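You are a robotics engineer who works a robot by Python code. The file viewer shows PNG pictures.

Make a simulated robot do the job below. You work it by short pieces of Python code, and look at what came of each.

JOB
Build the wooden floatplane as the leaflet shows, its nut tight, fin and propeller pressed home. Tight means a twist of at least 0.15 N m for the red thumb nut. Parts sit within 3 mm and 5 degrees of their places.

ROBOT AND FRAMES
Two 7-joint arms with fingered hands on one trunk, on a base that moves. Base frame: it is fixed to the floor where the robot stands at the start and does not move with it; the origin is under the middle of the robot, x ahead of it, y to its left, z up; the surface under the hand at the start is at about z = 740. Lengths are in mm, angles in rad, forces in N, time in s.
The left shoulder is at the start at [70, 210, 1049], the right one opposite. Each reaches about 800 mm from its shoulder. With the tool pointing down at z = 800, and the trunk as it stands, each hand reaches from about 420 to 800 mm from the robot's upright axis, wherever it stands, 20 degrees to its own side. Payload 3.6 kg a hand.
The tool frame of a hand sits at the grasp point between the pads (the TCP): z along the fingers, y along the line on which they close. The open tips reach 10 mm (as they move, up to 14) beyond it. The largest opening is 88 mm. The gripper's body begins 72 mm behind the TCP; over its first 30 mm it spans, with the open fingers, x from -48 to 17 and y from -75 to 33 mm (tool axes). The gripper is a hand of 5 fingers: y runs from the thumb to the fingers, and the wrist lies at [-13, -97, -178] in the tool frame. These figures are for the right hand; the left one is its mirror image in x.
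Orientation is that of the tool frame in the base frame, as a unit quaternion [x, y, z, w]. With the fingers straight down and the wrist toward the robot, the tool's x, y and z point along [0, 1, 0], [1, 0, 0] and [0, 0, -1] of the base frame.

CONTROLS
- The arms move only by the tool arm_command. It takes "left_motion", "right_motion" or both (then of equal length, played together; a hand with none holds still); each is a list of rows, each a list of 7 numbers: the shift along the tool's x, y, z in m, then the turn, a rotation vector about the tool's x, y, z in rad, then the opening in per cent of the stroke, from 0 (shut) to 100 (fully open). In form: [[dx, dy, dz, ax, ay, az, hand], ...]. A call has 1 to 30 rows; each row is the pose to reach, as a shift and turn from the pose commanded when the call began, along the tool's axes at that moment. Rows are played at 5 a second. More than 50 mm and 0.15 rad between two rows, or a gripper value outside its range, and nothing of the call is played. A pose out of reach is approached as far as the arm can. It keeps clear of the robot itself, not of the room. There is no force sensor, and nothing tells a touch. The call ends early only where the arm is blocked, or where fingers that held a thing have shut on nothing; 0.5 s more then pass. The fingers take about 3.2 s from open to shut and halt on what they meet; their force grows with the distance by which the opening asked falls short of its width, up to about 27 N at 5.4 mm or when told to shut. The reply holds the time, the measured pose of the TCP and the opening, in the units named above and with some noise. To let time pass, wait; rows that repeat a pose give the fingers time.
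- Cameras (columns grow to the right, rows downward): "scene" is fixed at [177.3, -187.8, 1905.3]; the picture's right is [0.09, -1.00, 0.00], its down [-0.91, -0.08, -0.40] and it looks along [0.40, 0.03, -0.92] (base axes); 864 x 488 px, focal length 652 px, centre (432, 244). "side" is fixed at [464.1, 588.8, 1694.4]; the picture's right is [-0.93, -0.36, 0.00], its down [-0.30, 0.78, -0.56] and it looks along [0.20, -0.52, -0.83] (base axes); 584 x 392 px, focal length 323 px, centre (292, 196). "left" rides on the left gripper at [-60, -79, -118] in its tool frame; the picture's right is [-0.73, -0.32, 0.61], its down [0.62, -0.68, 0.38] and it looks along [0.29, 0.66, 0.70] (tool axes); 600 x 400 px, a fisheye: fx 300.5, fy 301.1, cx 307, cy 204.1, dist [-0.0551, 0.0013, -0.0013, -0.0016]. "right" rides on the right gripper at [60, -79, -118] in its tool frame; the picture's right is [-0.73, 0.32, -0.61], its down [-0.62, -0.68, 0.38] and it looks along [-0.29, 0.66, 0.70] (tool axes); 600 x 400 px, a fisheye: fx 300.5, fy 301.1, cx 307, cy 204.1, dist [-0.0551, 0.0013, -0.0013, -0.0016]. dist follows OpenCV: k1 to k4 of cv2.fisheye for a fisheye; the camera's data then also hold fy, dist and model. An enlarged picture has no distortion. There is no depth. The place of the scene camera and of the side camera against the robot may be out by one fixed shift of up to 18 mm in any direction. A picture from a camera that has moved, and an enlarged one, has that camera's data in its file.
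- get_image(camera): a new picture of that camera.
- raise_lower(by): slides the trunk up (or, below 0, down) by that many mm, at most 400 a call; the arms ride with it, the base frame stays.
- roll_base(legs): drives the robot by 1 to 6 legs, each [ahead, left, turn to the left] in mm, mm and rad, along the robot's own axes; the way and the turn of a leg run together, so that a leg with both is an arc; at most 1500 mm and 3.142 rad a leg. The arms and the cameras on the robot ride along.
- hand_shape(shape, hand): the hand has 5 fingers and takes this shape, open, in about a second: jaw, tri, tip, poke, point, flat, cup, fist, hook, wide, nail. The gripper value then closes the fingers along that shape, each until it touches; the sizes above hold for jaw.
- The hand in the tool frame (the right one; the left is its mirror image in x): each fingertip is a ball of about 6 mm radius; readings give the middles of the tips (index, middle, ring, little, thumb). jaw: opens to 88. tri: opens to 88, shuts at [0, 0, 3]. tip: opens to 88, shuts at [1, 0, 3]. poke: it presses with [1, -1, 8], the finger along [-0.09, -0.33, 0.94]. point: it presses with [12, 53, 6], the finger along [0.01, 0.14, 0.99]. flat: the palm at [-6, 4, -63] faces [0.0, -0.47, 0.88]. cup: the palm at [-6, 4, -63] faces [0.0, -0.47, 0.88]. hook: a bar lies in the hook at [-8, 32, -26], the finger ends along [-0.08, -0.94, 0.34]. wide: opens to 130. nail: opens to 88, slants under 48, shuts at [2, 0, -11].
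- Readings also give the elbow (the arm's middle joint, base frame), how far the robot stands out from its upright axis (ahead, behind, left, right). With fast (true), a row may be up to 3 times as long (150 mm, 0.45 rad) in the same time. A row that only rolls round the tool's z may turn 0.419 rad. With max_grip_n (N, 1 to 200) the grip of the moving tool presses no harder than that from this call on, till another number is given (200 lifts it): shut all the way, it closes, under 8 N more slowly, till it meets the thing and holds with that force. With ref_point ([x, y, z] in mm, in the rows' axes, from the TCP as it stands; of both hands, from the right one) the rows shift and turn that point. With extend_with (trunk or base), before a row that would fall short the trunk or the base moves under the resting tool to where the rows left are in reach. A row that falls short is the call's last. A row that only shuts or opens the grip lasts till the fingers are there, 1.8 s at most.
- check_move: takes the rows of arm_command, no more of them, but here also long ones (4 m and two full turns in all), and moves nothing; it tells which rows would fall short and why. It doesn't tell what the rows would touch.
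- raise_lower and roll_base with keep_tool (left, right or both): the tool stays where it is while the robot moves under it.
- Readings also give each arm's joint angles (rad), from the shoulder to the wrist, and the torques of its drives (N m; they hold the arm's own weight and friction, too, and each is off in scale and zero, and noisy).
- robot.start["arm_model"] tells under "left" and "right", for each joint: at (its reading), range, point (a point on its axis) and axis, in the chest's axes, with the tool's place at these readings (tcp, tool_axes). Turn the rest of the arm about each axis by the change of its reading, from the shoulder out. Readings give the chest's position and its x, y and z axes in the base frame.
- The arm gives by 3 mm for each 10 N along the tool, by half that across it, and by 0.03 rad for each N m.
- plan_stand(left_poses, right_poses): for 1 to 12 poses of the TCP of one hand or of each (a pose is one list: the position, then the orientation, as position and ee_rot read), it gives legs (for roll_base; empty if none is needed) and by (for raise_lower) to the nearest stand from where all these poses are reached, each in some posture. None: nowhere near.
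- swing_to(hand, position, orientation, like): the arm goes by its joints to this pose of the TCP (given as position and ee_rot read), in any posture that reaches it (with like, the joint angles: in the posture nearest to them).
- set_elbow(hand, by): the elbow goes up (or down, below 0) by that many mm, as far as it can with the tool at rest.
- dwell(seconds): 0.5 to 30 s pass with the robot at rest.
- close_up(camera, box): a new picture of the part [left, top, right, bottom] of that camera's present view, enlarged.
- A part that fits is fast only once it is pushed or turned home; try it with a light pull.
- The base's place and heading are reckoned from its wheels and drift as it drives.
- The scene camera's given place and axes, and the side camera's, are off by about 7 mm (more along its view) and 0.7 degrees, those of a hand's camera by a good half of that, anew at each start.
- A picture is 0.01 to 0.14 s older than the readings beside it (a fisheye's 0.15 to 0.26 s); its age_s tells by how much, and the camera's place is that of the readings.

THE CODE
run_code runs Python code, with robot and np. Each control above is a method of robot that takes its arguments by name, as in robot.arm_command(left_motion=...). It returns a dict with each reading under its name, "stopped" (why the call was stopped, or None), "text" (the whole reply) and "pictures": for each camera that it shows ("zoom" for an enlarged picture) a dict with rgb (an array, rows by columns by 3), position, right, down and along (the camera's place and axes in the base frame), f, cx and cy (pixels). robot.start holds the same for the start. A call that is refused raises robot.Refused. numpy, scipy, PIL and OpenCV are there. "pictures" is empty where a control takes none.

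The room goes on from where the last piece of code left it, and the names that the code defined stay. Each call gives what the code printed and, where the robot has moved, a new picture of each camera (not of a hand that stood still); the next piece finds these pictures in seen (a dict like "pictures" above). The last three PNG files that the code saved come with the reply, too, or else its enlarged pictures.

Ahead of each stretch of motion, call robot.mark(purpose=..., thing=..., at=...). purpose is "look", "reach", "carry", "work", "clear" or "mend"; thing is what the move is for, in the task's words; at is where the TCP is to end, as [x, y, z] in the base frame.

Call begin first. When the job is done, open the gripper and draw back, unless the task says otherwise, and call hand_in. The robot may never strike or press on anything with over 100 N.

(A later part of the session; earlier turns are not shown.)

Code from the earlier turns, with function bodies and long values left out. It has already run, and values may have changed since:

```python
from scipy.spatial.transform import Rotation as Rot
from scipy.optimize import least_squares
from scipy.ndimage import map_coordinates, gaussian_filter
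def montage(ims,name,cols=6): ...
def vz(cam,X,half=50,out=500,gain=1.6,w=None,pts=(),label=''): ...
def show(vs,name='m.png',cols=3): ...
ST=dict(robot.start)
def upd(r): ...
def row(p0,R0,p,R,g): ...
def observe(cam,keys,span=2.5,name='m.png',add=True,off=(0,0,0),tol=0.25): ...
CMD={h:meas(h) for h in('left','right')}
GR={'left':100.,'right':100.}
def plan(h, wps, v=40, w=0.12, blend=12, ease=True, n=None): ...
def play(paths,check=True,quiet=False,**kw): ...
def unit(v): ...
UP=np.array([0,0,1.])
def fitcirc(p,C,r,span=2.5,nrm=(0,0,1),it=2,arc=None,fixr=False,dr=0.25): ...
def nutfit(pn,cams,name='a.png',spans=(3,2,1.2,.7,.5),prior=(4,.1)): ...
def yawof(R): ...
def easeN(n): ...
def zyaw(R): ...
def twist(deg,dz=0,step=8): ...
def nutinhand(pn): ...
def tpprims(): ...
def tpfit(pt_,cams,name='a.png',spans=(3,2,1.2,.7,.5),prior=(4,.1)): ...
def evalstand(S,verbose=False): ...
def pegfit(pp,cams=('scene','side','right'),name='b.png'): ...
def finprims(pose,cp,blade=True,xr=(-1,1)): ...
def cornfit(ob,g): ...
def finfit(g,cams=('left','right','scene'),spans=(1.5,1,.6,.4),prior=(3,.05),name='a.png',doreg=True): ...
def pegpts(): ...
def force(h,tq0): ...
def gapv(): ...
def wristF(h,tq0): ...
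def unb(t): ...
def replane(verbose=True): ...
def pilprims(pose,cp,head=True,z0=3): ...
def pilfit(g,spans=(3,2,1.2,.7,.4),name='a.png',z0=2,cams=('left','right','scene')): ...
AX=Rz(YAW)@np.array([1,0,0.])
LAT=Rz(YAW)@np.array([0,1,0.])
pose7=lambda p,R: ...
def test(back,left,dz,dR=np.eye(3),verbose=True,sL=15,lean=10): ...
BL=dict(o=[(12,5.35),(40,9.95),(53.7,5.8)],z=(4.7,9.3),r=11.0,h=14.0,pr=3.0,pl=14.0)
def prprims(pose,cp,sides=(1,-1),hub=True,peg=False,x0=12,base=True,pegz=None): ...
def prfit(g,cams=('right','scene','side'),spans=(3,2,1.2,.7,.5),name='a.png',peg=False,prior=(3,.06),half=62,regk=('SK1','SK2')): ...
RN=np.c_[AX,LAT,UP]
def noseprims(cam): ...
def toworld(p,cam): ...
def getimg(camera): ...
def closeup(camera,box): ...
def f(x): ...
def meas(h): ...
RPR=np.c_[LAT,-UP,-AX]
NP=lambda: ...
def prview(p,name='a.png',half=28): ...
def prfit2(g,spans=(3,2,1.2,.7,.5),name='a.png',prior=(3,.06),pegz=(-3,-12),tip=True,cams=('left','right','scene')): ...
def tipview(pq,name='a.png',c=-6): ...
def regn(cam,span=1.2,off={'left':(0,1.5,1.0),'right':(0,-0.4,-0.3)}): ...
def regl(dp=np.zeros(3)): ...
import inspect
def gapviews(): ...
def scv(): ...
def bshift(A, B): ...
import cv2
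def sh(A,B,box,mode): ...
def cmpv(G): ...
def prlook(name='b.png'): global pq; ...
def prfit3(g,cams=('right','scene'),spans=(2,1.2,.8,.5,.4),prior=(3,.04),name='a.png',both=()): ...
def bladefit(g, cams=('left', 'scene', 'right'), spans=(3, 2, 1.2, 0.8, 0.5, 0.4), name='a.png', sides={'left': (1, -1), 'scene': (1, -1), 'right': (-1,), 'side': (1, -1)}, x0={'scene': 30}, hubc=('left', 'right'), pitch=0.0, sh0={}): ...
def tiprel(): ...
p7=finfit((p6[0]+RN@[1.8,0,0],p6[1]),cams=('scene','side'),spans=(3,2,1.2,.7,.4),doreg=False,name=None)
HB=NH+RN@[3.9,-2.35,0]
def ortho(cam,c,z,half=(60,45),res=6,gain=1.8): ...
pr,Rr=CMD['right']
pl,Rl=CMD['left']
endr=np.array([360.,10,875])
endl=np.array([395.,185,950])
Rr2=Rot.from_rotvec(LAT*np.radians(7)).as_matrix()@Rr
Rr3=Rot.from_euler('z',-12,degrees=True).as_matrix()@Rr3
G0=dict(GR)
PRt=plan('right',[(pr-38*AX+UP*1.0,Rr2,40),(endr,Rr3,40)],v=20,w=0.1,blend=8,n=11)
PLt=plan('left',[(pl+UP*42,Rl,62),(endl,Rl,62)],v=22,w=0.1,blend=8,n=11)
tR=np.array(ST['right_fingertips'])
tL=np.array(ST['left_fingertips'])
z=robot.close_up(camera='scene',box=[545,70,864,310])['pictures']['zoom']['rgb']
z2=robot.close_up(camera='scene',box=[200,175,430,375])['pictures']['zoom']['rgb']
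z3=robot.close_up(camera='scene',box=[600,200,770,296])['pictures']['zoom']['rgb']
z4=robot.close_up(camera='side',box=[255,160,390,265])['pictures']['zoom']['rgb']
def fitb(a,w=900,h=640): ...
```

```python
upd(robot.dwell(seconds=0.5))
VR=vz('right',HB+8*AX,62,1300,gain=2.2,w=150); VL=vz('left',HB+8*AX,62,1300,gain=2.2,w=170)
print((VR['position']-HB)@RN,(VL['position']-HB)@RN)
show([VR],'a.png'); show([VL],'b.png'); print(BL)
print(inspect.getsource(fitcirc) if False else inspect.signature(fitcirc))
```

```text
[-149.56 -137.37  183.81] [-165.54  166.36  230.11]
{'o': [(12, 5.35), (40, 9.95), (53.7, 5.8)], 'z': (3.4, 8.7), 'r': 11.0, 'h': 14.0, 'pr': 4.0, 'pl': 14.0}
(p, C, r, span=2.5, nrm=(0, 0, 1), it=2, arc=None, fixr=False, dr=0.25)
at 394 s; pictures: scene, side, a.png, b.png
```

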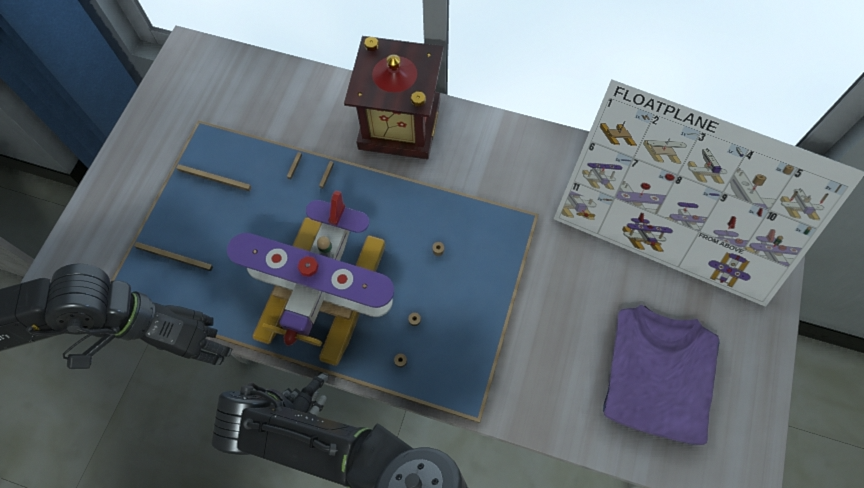

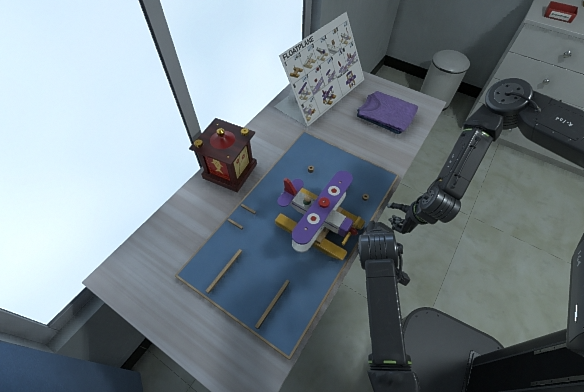

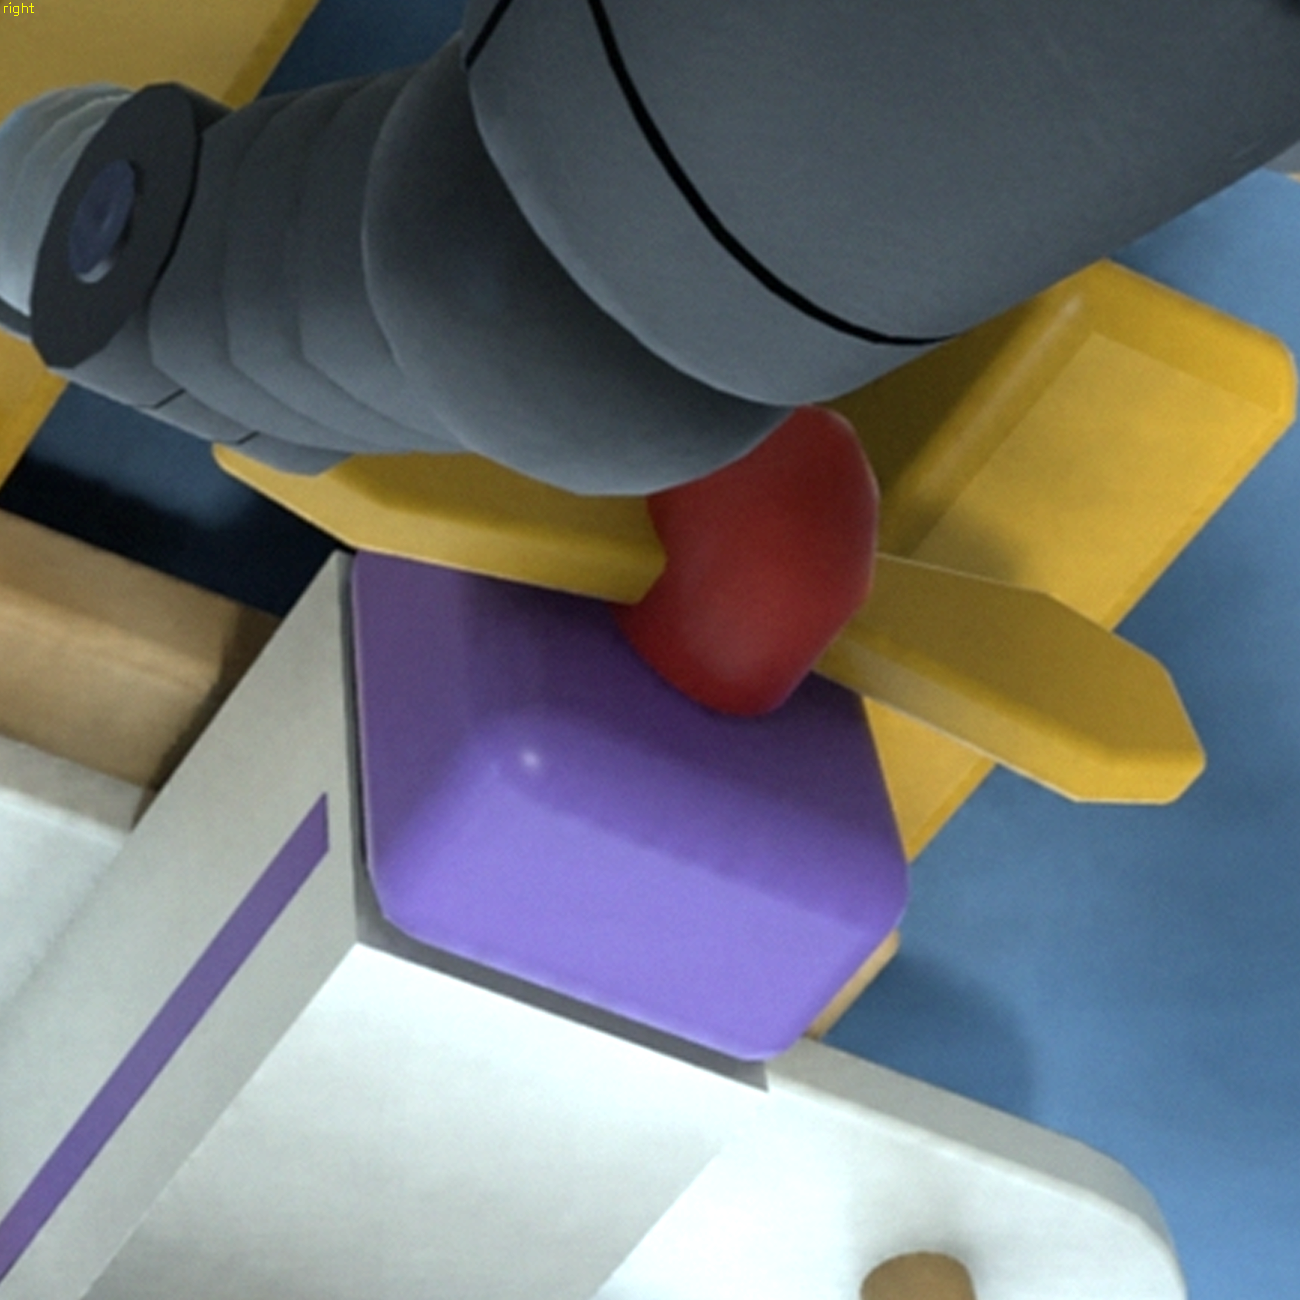

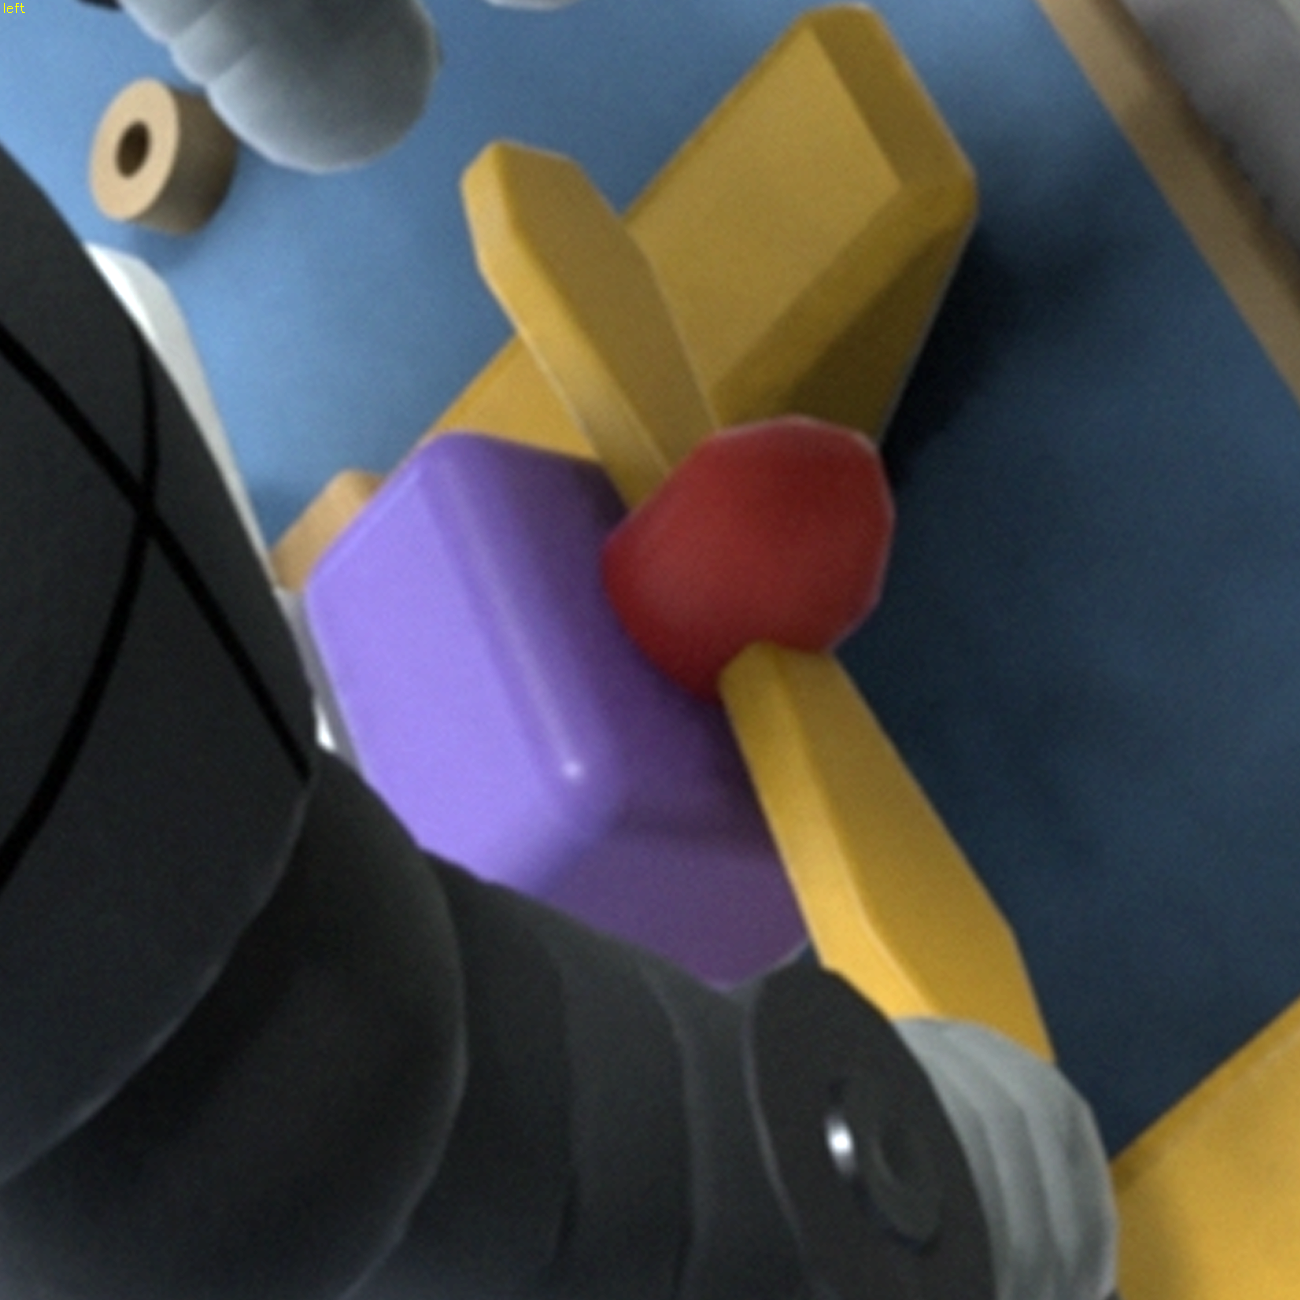

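```python
def rayv(v,uv): return unit(v['along']+v['right']*(uv[0]-v['cx'])/v['f']+v['down']*(uv[1]-v['cy'])/v['f'])
def edge(v,a,b,w=7,m=0.15):
    im=cv2.GaussianBlur(np.log(v['rgb'].astype(np.float32)+15),(0,0),1.5); a=np.array(a,float); b=np.array(b,float); t=unit(b-a); n=np.array([-t[1],t[0]])
    P=a+np.linspace(m,1-m,50)[:,None]*(b-a); o=np.linspace(-w,w,57); S=P[:,None]+n*o[None,:,None]-.5
    at=lambda S:np.stack([map_coordinates(im[...,c],[S[...,1],S[...,0]],order=1) for c in range(3)],-1)
    g=np.linalg.norm(at(S+n)-at(S-n),axis=-1); g=np.clip(g-0.5*g.max(1,keepdims=True),0,None); e=(g*o).sum(1)/g.sum(1); s=(P-a)@t
    c=least_squares(lambda c:c[0]+c[1]*s-e,[0,0],loss='cauchy',f_scale=.5).x
    return np.cross(np.r_[a+n*c[0],1],np.r_[b+n*(c[0]+c[1]*np.linalg.norm(b-a)),1]),a+n*c[0],b+n*(c[0]+c[1]*np.linalg.norm(b-a))
def meet(l,m): p=np.cross(l[0],m[0]); return p[:2]/p[2]
RF=Rot.from_euler('z',-13.2,degrees=True).as_matrix()
def slope(v,a,b,lab):
    n=np.cross(rayv(v,a),rayv(v,b))@RF; print(lab,'roll if square %.2f deg; per deg of yaw %.2f; yaw if level %.2f'%(np.degrees(np.arctan(-n[1]/n[2])),n[0]/n[2],np.degrees(np.arctan(n[1]/n[0]))))
k1=meet(edge(VR,(220,468),(352,547)),edge(VR,(362,551),(610,601))); k2=meet(edge(VR,(815,669),(1072,799)),edge(VR,(1080,801),(1165,803)))
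print(k1,k2); slope(VR,k1,k2,'right: knees'); slope(VR,(357,549),(1075,800),'right: knees by eye'); slope(VR,(218,467),(1168,803),'right: tips')
slope(VR,*edge(VR,(357,944),(768,1091),m=.05)[1:],'right: fuselage edge'); slope(VR,*edge(VR,(815,1040),(1080,1141),m=.05)[1:],'right: lower wing')
k1=meet(edge(VL,(578,162),(648,258)),edge(VL,(652,266),(720,428))); k2=meet(edge(VL,(835,655),(1012,928)),edge(VL,(1017,940),(1053,1058)))
print(k1,k2); slope(VL,k1,k2,'left: lower knees'); slope(VL,(455,490),(572,770),'left: nose highlight')
VS=vz('scene',HB+8*AX,62,1300,gain=1.9); VD=vz('side',HB+8*AX,62,1300,gain=1.9); show([VS],'a.png'); show([VD],'b.png')
```

```text
[348.1  546.21] [1075.25  801.14]
right: knees roll if square -3.04 deg; per deg of yaw 1.10; yaw if level 2.76
right: knees by eye roll if square -3.10 deg; per deg of yaw 1.10; yaw if level 2.83
right: tips roll if square -3.09 deg; per deg of yaw 1.12; yaw if level 2.75
right: fuselage edge roll if square 0.24 deg; per deg of yaw 0.89; yaw if level -0.27
right: lower wing roll if square 0.71 deg; per deg of yaw 0.94; yaw if level -0.76
[646.14 257.  ] [1014.93  934.38]
left: lower knees roll if square -3.60 deg; per deg of yaw 1.62; yaw if level 2.23
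left: nose highlight roll if square -0.23 deg; per deg of yaw 1.25; yaw if level 0.18
at 394 s; pictures: a.png, b.png
```

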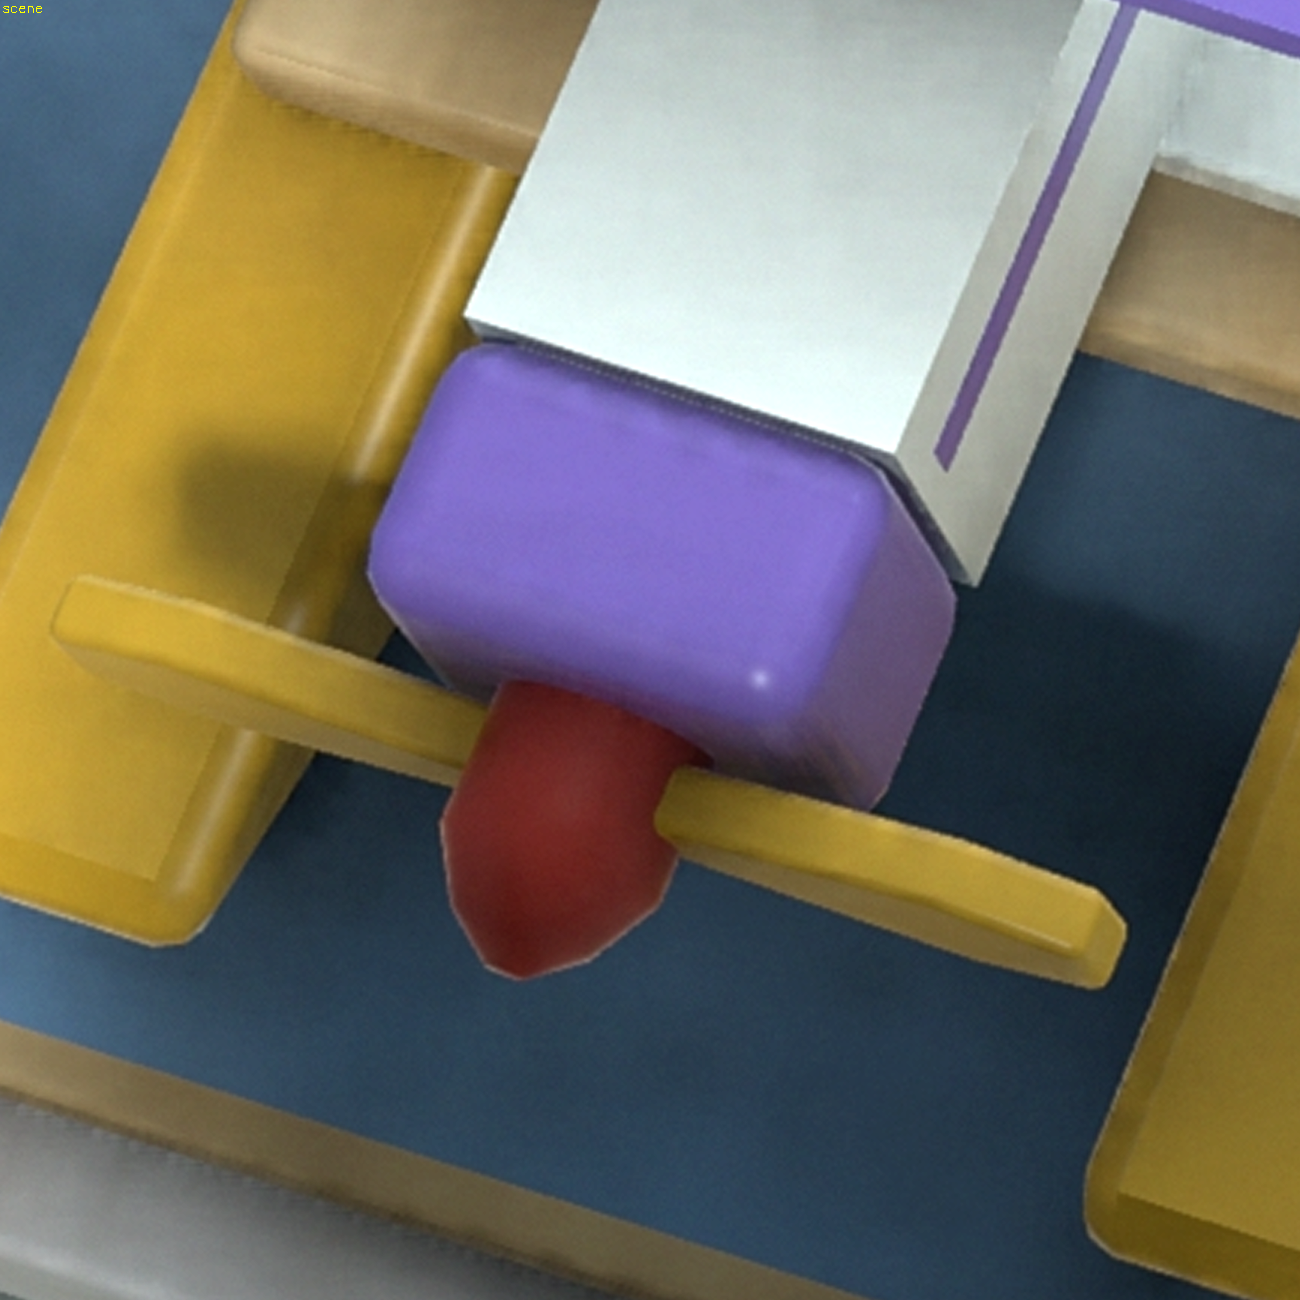

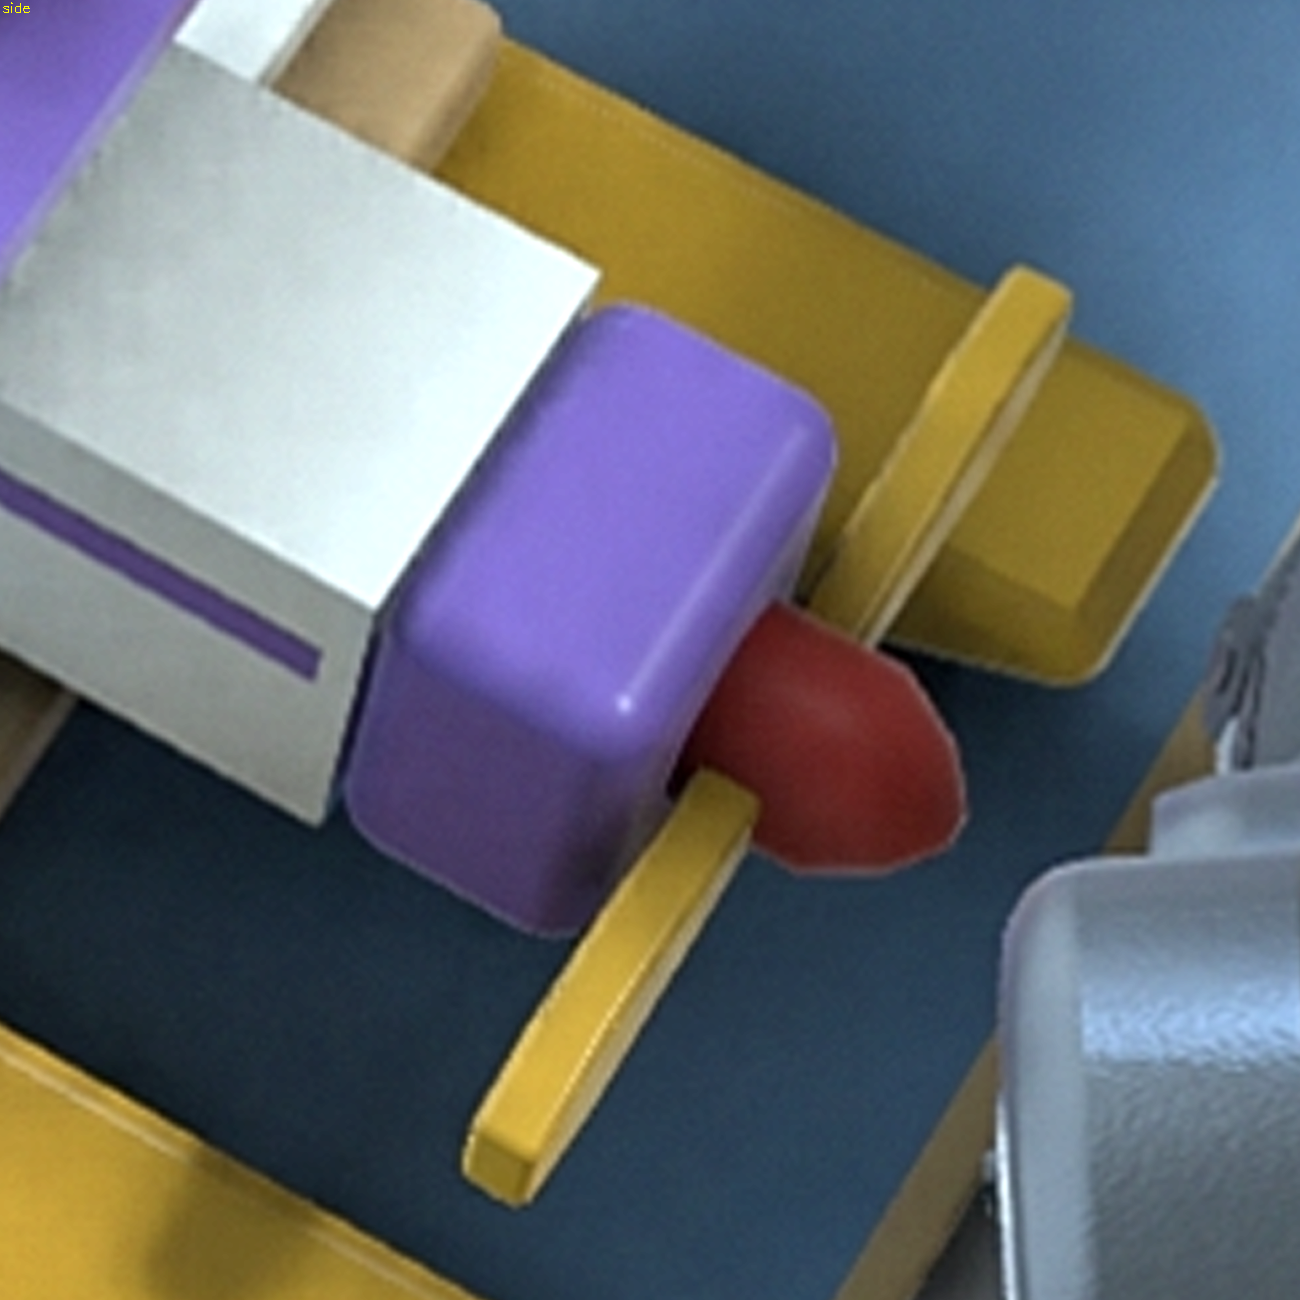

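```python
slope(VD,(1012,266),(474,1127),'side: tips'); slope(VD,*edge(VD,(600,272),(373,610),m=.05)[1:],'side: fuselage')
slope(VS,(77,577),(1097,887),'scene: tips'); slope(VS,*edge(VS,(465,317),(897,455),w=4,m=.05)[1:],'scene: fuselage')
import glob,os
from PIL import Image
fs=sorted(glob.glob('/workdir/runs/start0/**/*_zoom.png',recursive=True),key=lambda f:int(os.path.basename(f).split('_')[0])); print(len(fs),fs[:2],fs[-2:])
im=Image.open(fs[-2]); print(im.size,im.info)
```

```text
side: tips roll if square -3.06 deg; per deg of yaw 8.38; yaw if level 0.37
side: fuselage roll if square 1.03 deg; per deg of yaw 6.15; yaw if level -0.17
scene: tips roll if square -4.62 deg; per deg of yaw 4.94; yaw if level 0.94
scene: fuselage roll if square 0.80 deg; per deg of yaw 4.38; yaw if level -0.18
1691 ['/workdir/runs/start0/pics/002_zoom.png', '/workdir/runs/start0/pics/003_zoom.png'] ['/workdir/runs/start0/pics/3204_zoom.png', '/workdir/runs/start0/pics/3205_zoom.png']
(864, 488) {}
at 394 s; pictures: none, as the robot has not moved
```

```python
res=[]
for f in fs[len(fs)//3:]:
    im=Image.open(f)
    if im.size!=(864,488): continue
    a=np.asarray(im.convert('RGB')).astype(float); red=((a[...,0]>1.6*a[...,1])&(a[...,0]>1.35*a[...,2])&(a[...,0]>35)).astype(np.uint8)
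    if not red[244,432] or a[244,477].min()<100: continue
    n,lab,st,ce=cv2.connectedComponentsWithStats(red)
    c=[i for i in range(1,n) if 9000<st[i,4]<14000 and 150<ce[i,0]<300]
    if not c: continue
    ct=cv2.findContours((lab==c[0]).astype(np.uint8),cv2.RETR_EXTERNAL,cv2.CHAIN_APPROX_NONE)[0][0][:,0].astype(float); d=ct-ct.mean(0); th=np.arctan2(d[:,1],d[:,0]); r=np.hypot(*d.T)
    A=np.c_[np.ones(len(th)),*[fn(k*th) for k in (1,2,3,7,8,9) for fn in(np.cos,np.sin)]]; co=np.linalg.lstsq(A,r,rcond=None)[0]
    w=ce[lab[244,432]]-ce[c[0]]; wa=np.degrees(np.arctan2(w[1],w[0]))
    res.append((f,np.hypot(co[9],co[10]),np.degrees(np.arctan2(co[10],co[9]))/8-wa,wa))
for r_ in res[::max(1,len(res)//16)]+res[-1:]: print(os.path.basename(r_[0]),np.round(r_[1:],2))
montage([np.clip(np.asarray(Image.open(r_[0]).convert('RGB'))*1.6,0,255).astype(np.uint8) for r_ in (res[0],res[len(res)//3],res[2*len(res)//3],res[-1])],'a.png',2)
```

```text
1138_zoom.png [  0.58 -18.13  18.3 ]
1224_zoom.png [  1.3  -39.97  17.95]
1346_zoom.png [  1.54 -29.77  20.16]
1703_zoom.png [  1.52 -30.01  20.11]
1745_zoom.png [  1.54 -29.96  20.1 ]
1774_zoom.png [  1.54 -30.08  20.11]
1921_zoom.png [  1.53 -29.95  20.1 ]
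1951_zoom.png [  1.51 -29.99  20.11]
1993_zoom.png [  1.56 -29.85  21.06]
2047_zoom.png [  1.53 -29.8   21.04]
2095_zoom.png [  1.56 -29.64  21.02]
2143_zoom.png [  1.56 -29.81  20.87]
2201_zoom.png [  1.55 -29.73  20.88]
2457_zoom.png [  1.53 -29.93  20.89]
2752_zoom.png [  1.52 -30.08  20.93]
2835_zoom.png [  1.54 -30.03  20.92]
2863_zoom.png [  1.52 -29.96  20.91]
2971_zoom.png [  1.54 -29.77  20.74]
3063_zoom.png [  1.54 -29.78  20.47]
3104_zoom.png [  1.53 -29.89  20.07]
3150_zoom.png [  1.54 -29.89  20.08]
3178_zoom.png [  1.56 -30.    20.06]
3178_zoom.png [  1.56 -30.    20.06]
at 394 s; pictures: a.png
```

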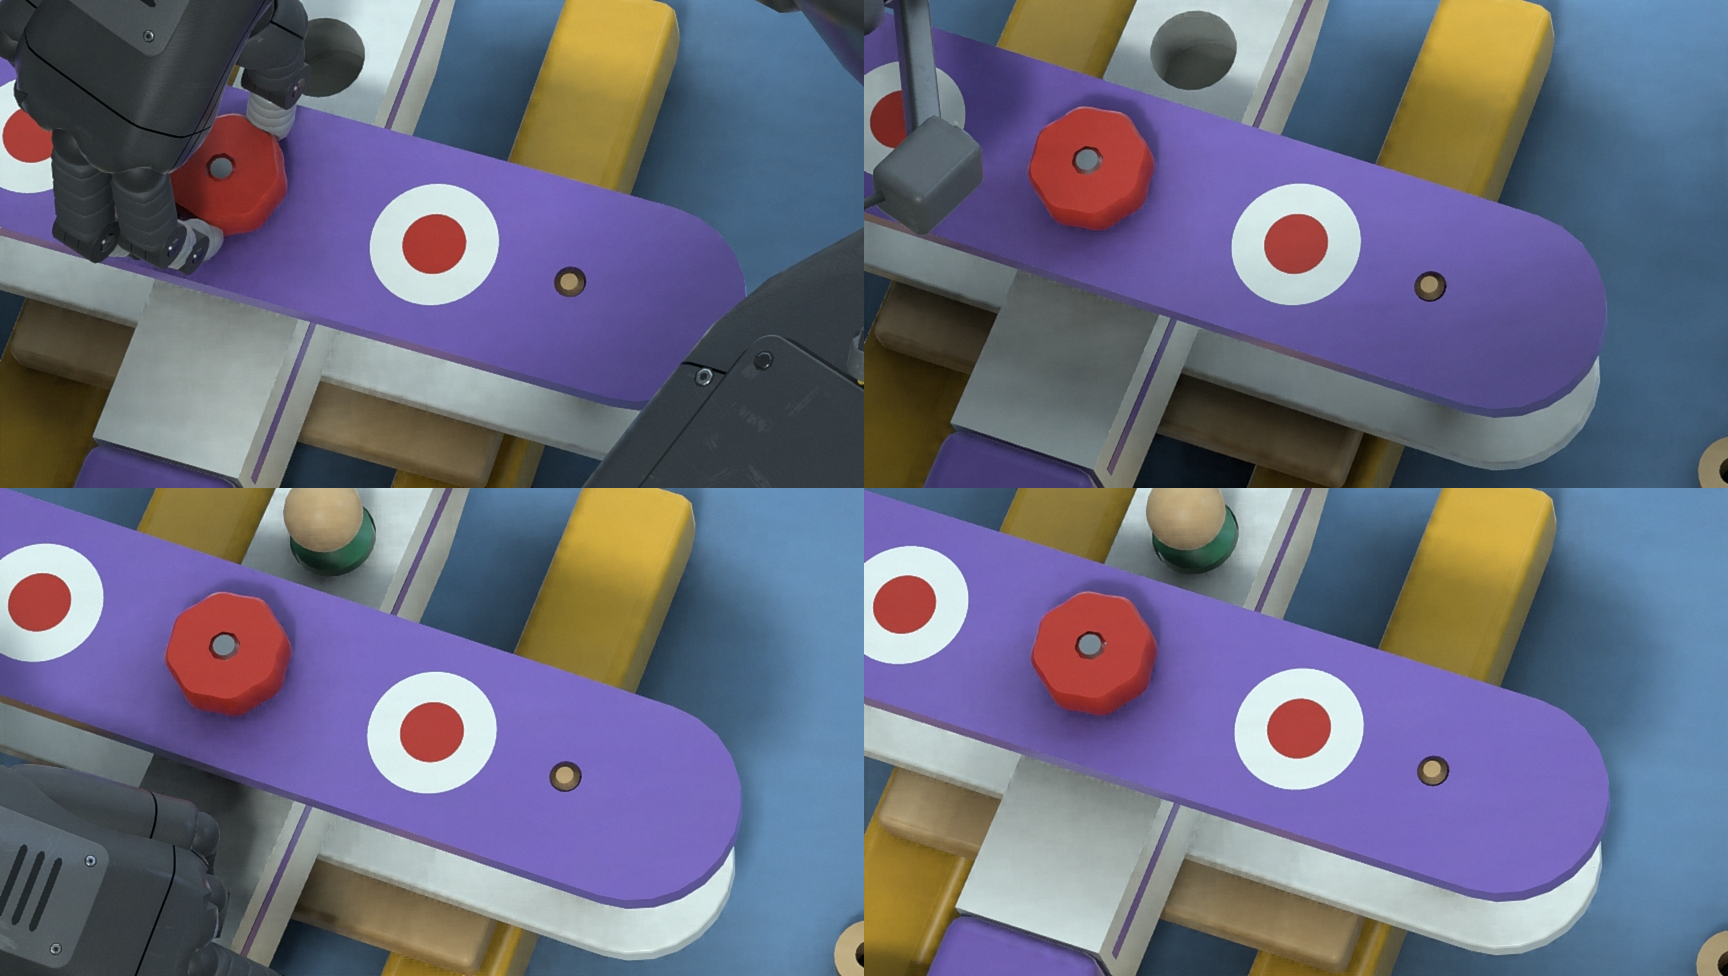

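Request:
hand_in()

```text
Handed in.
```

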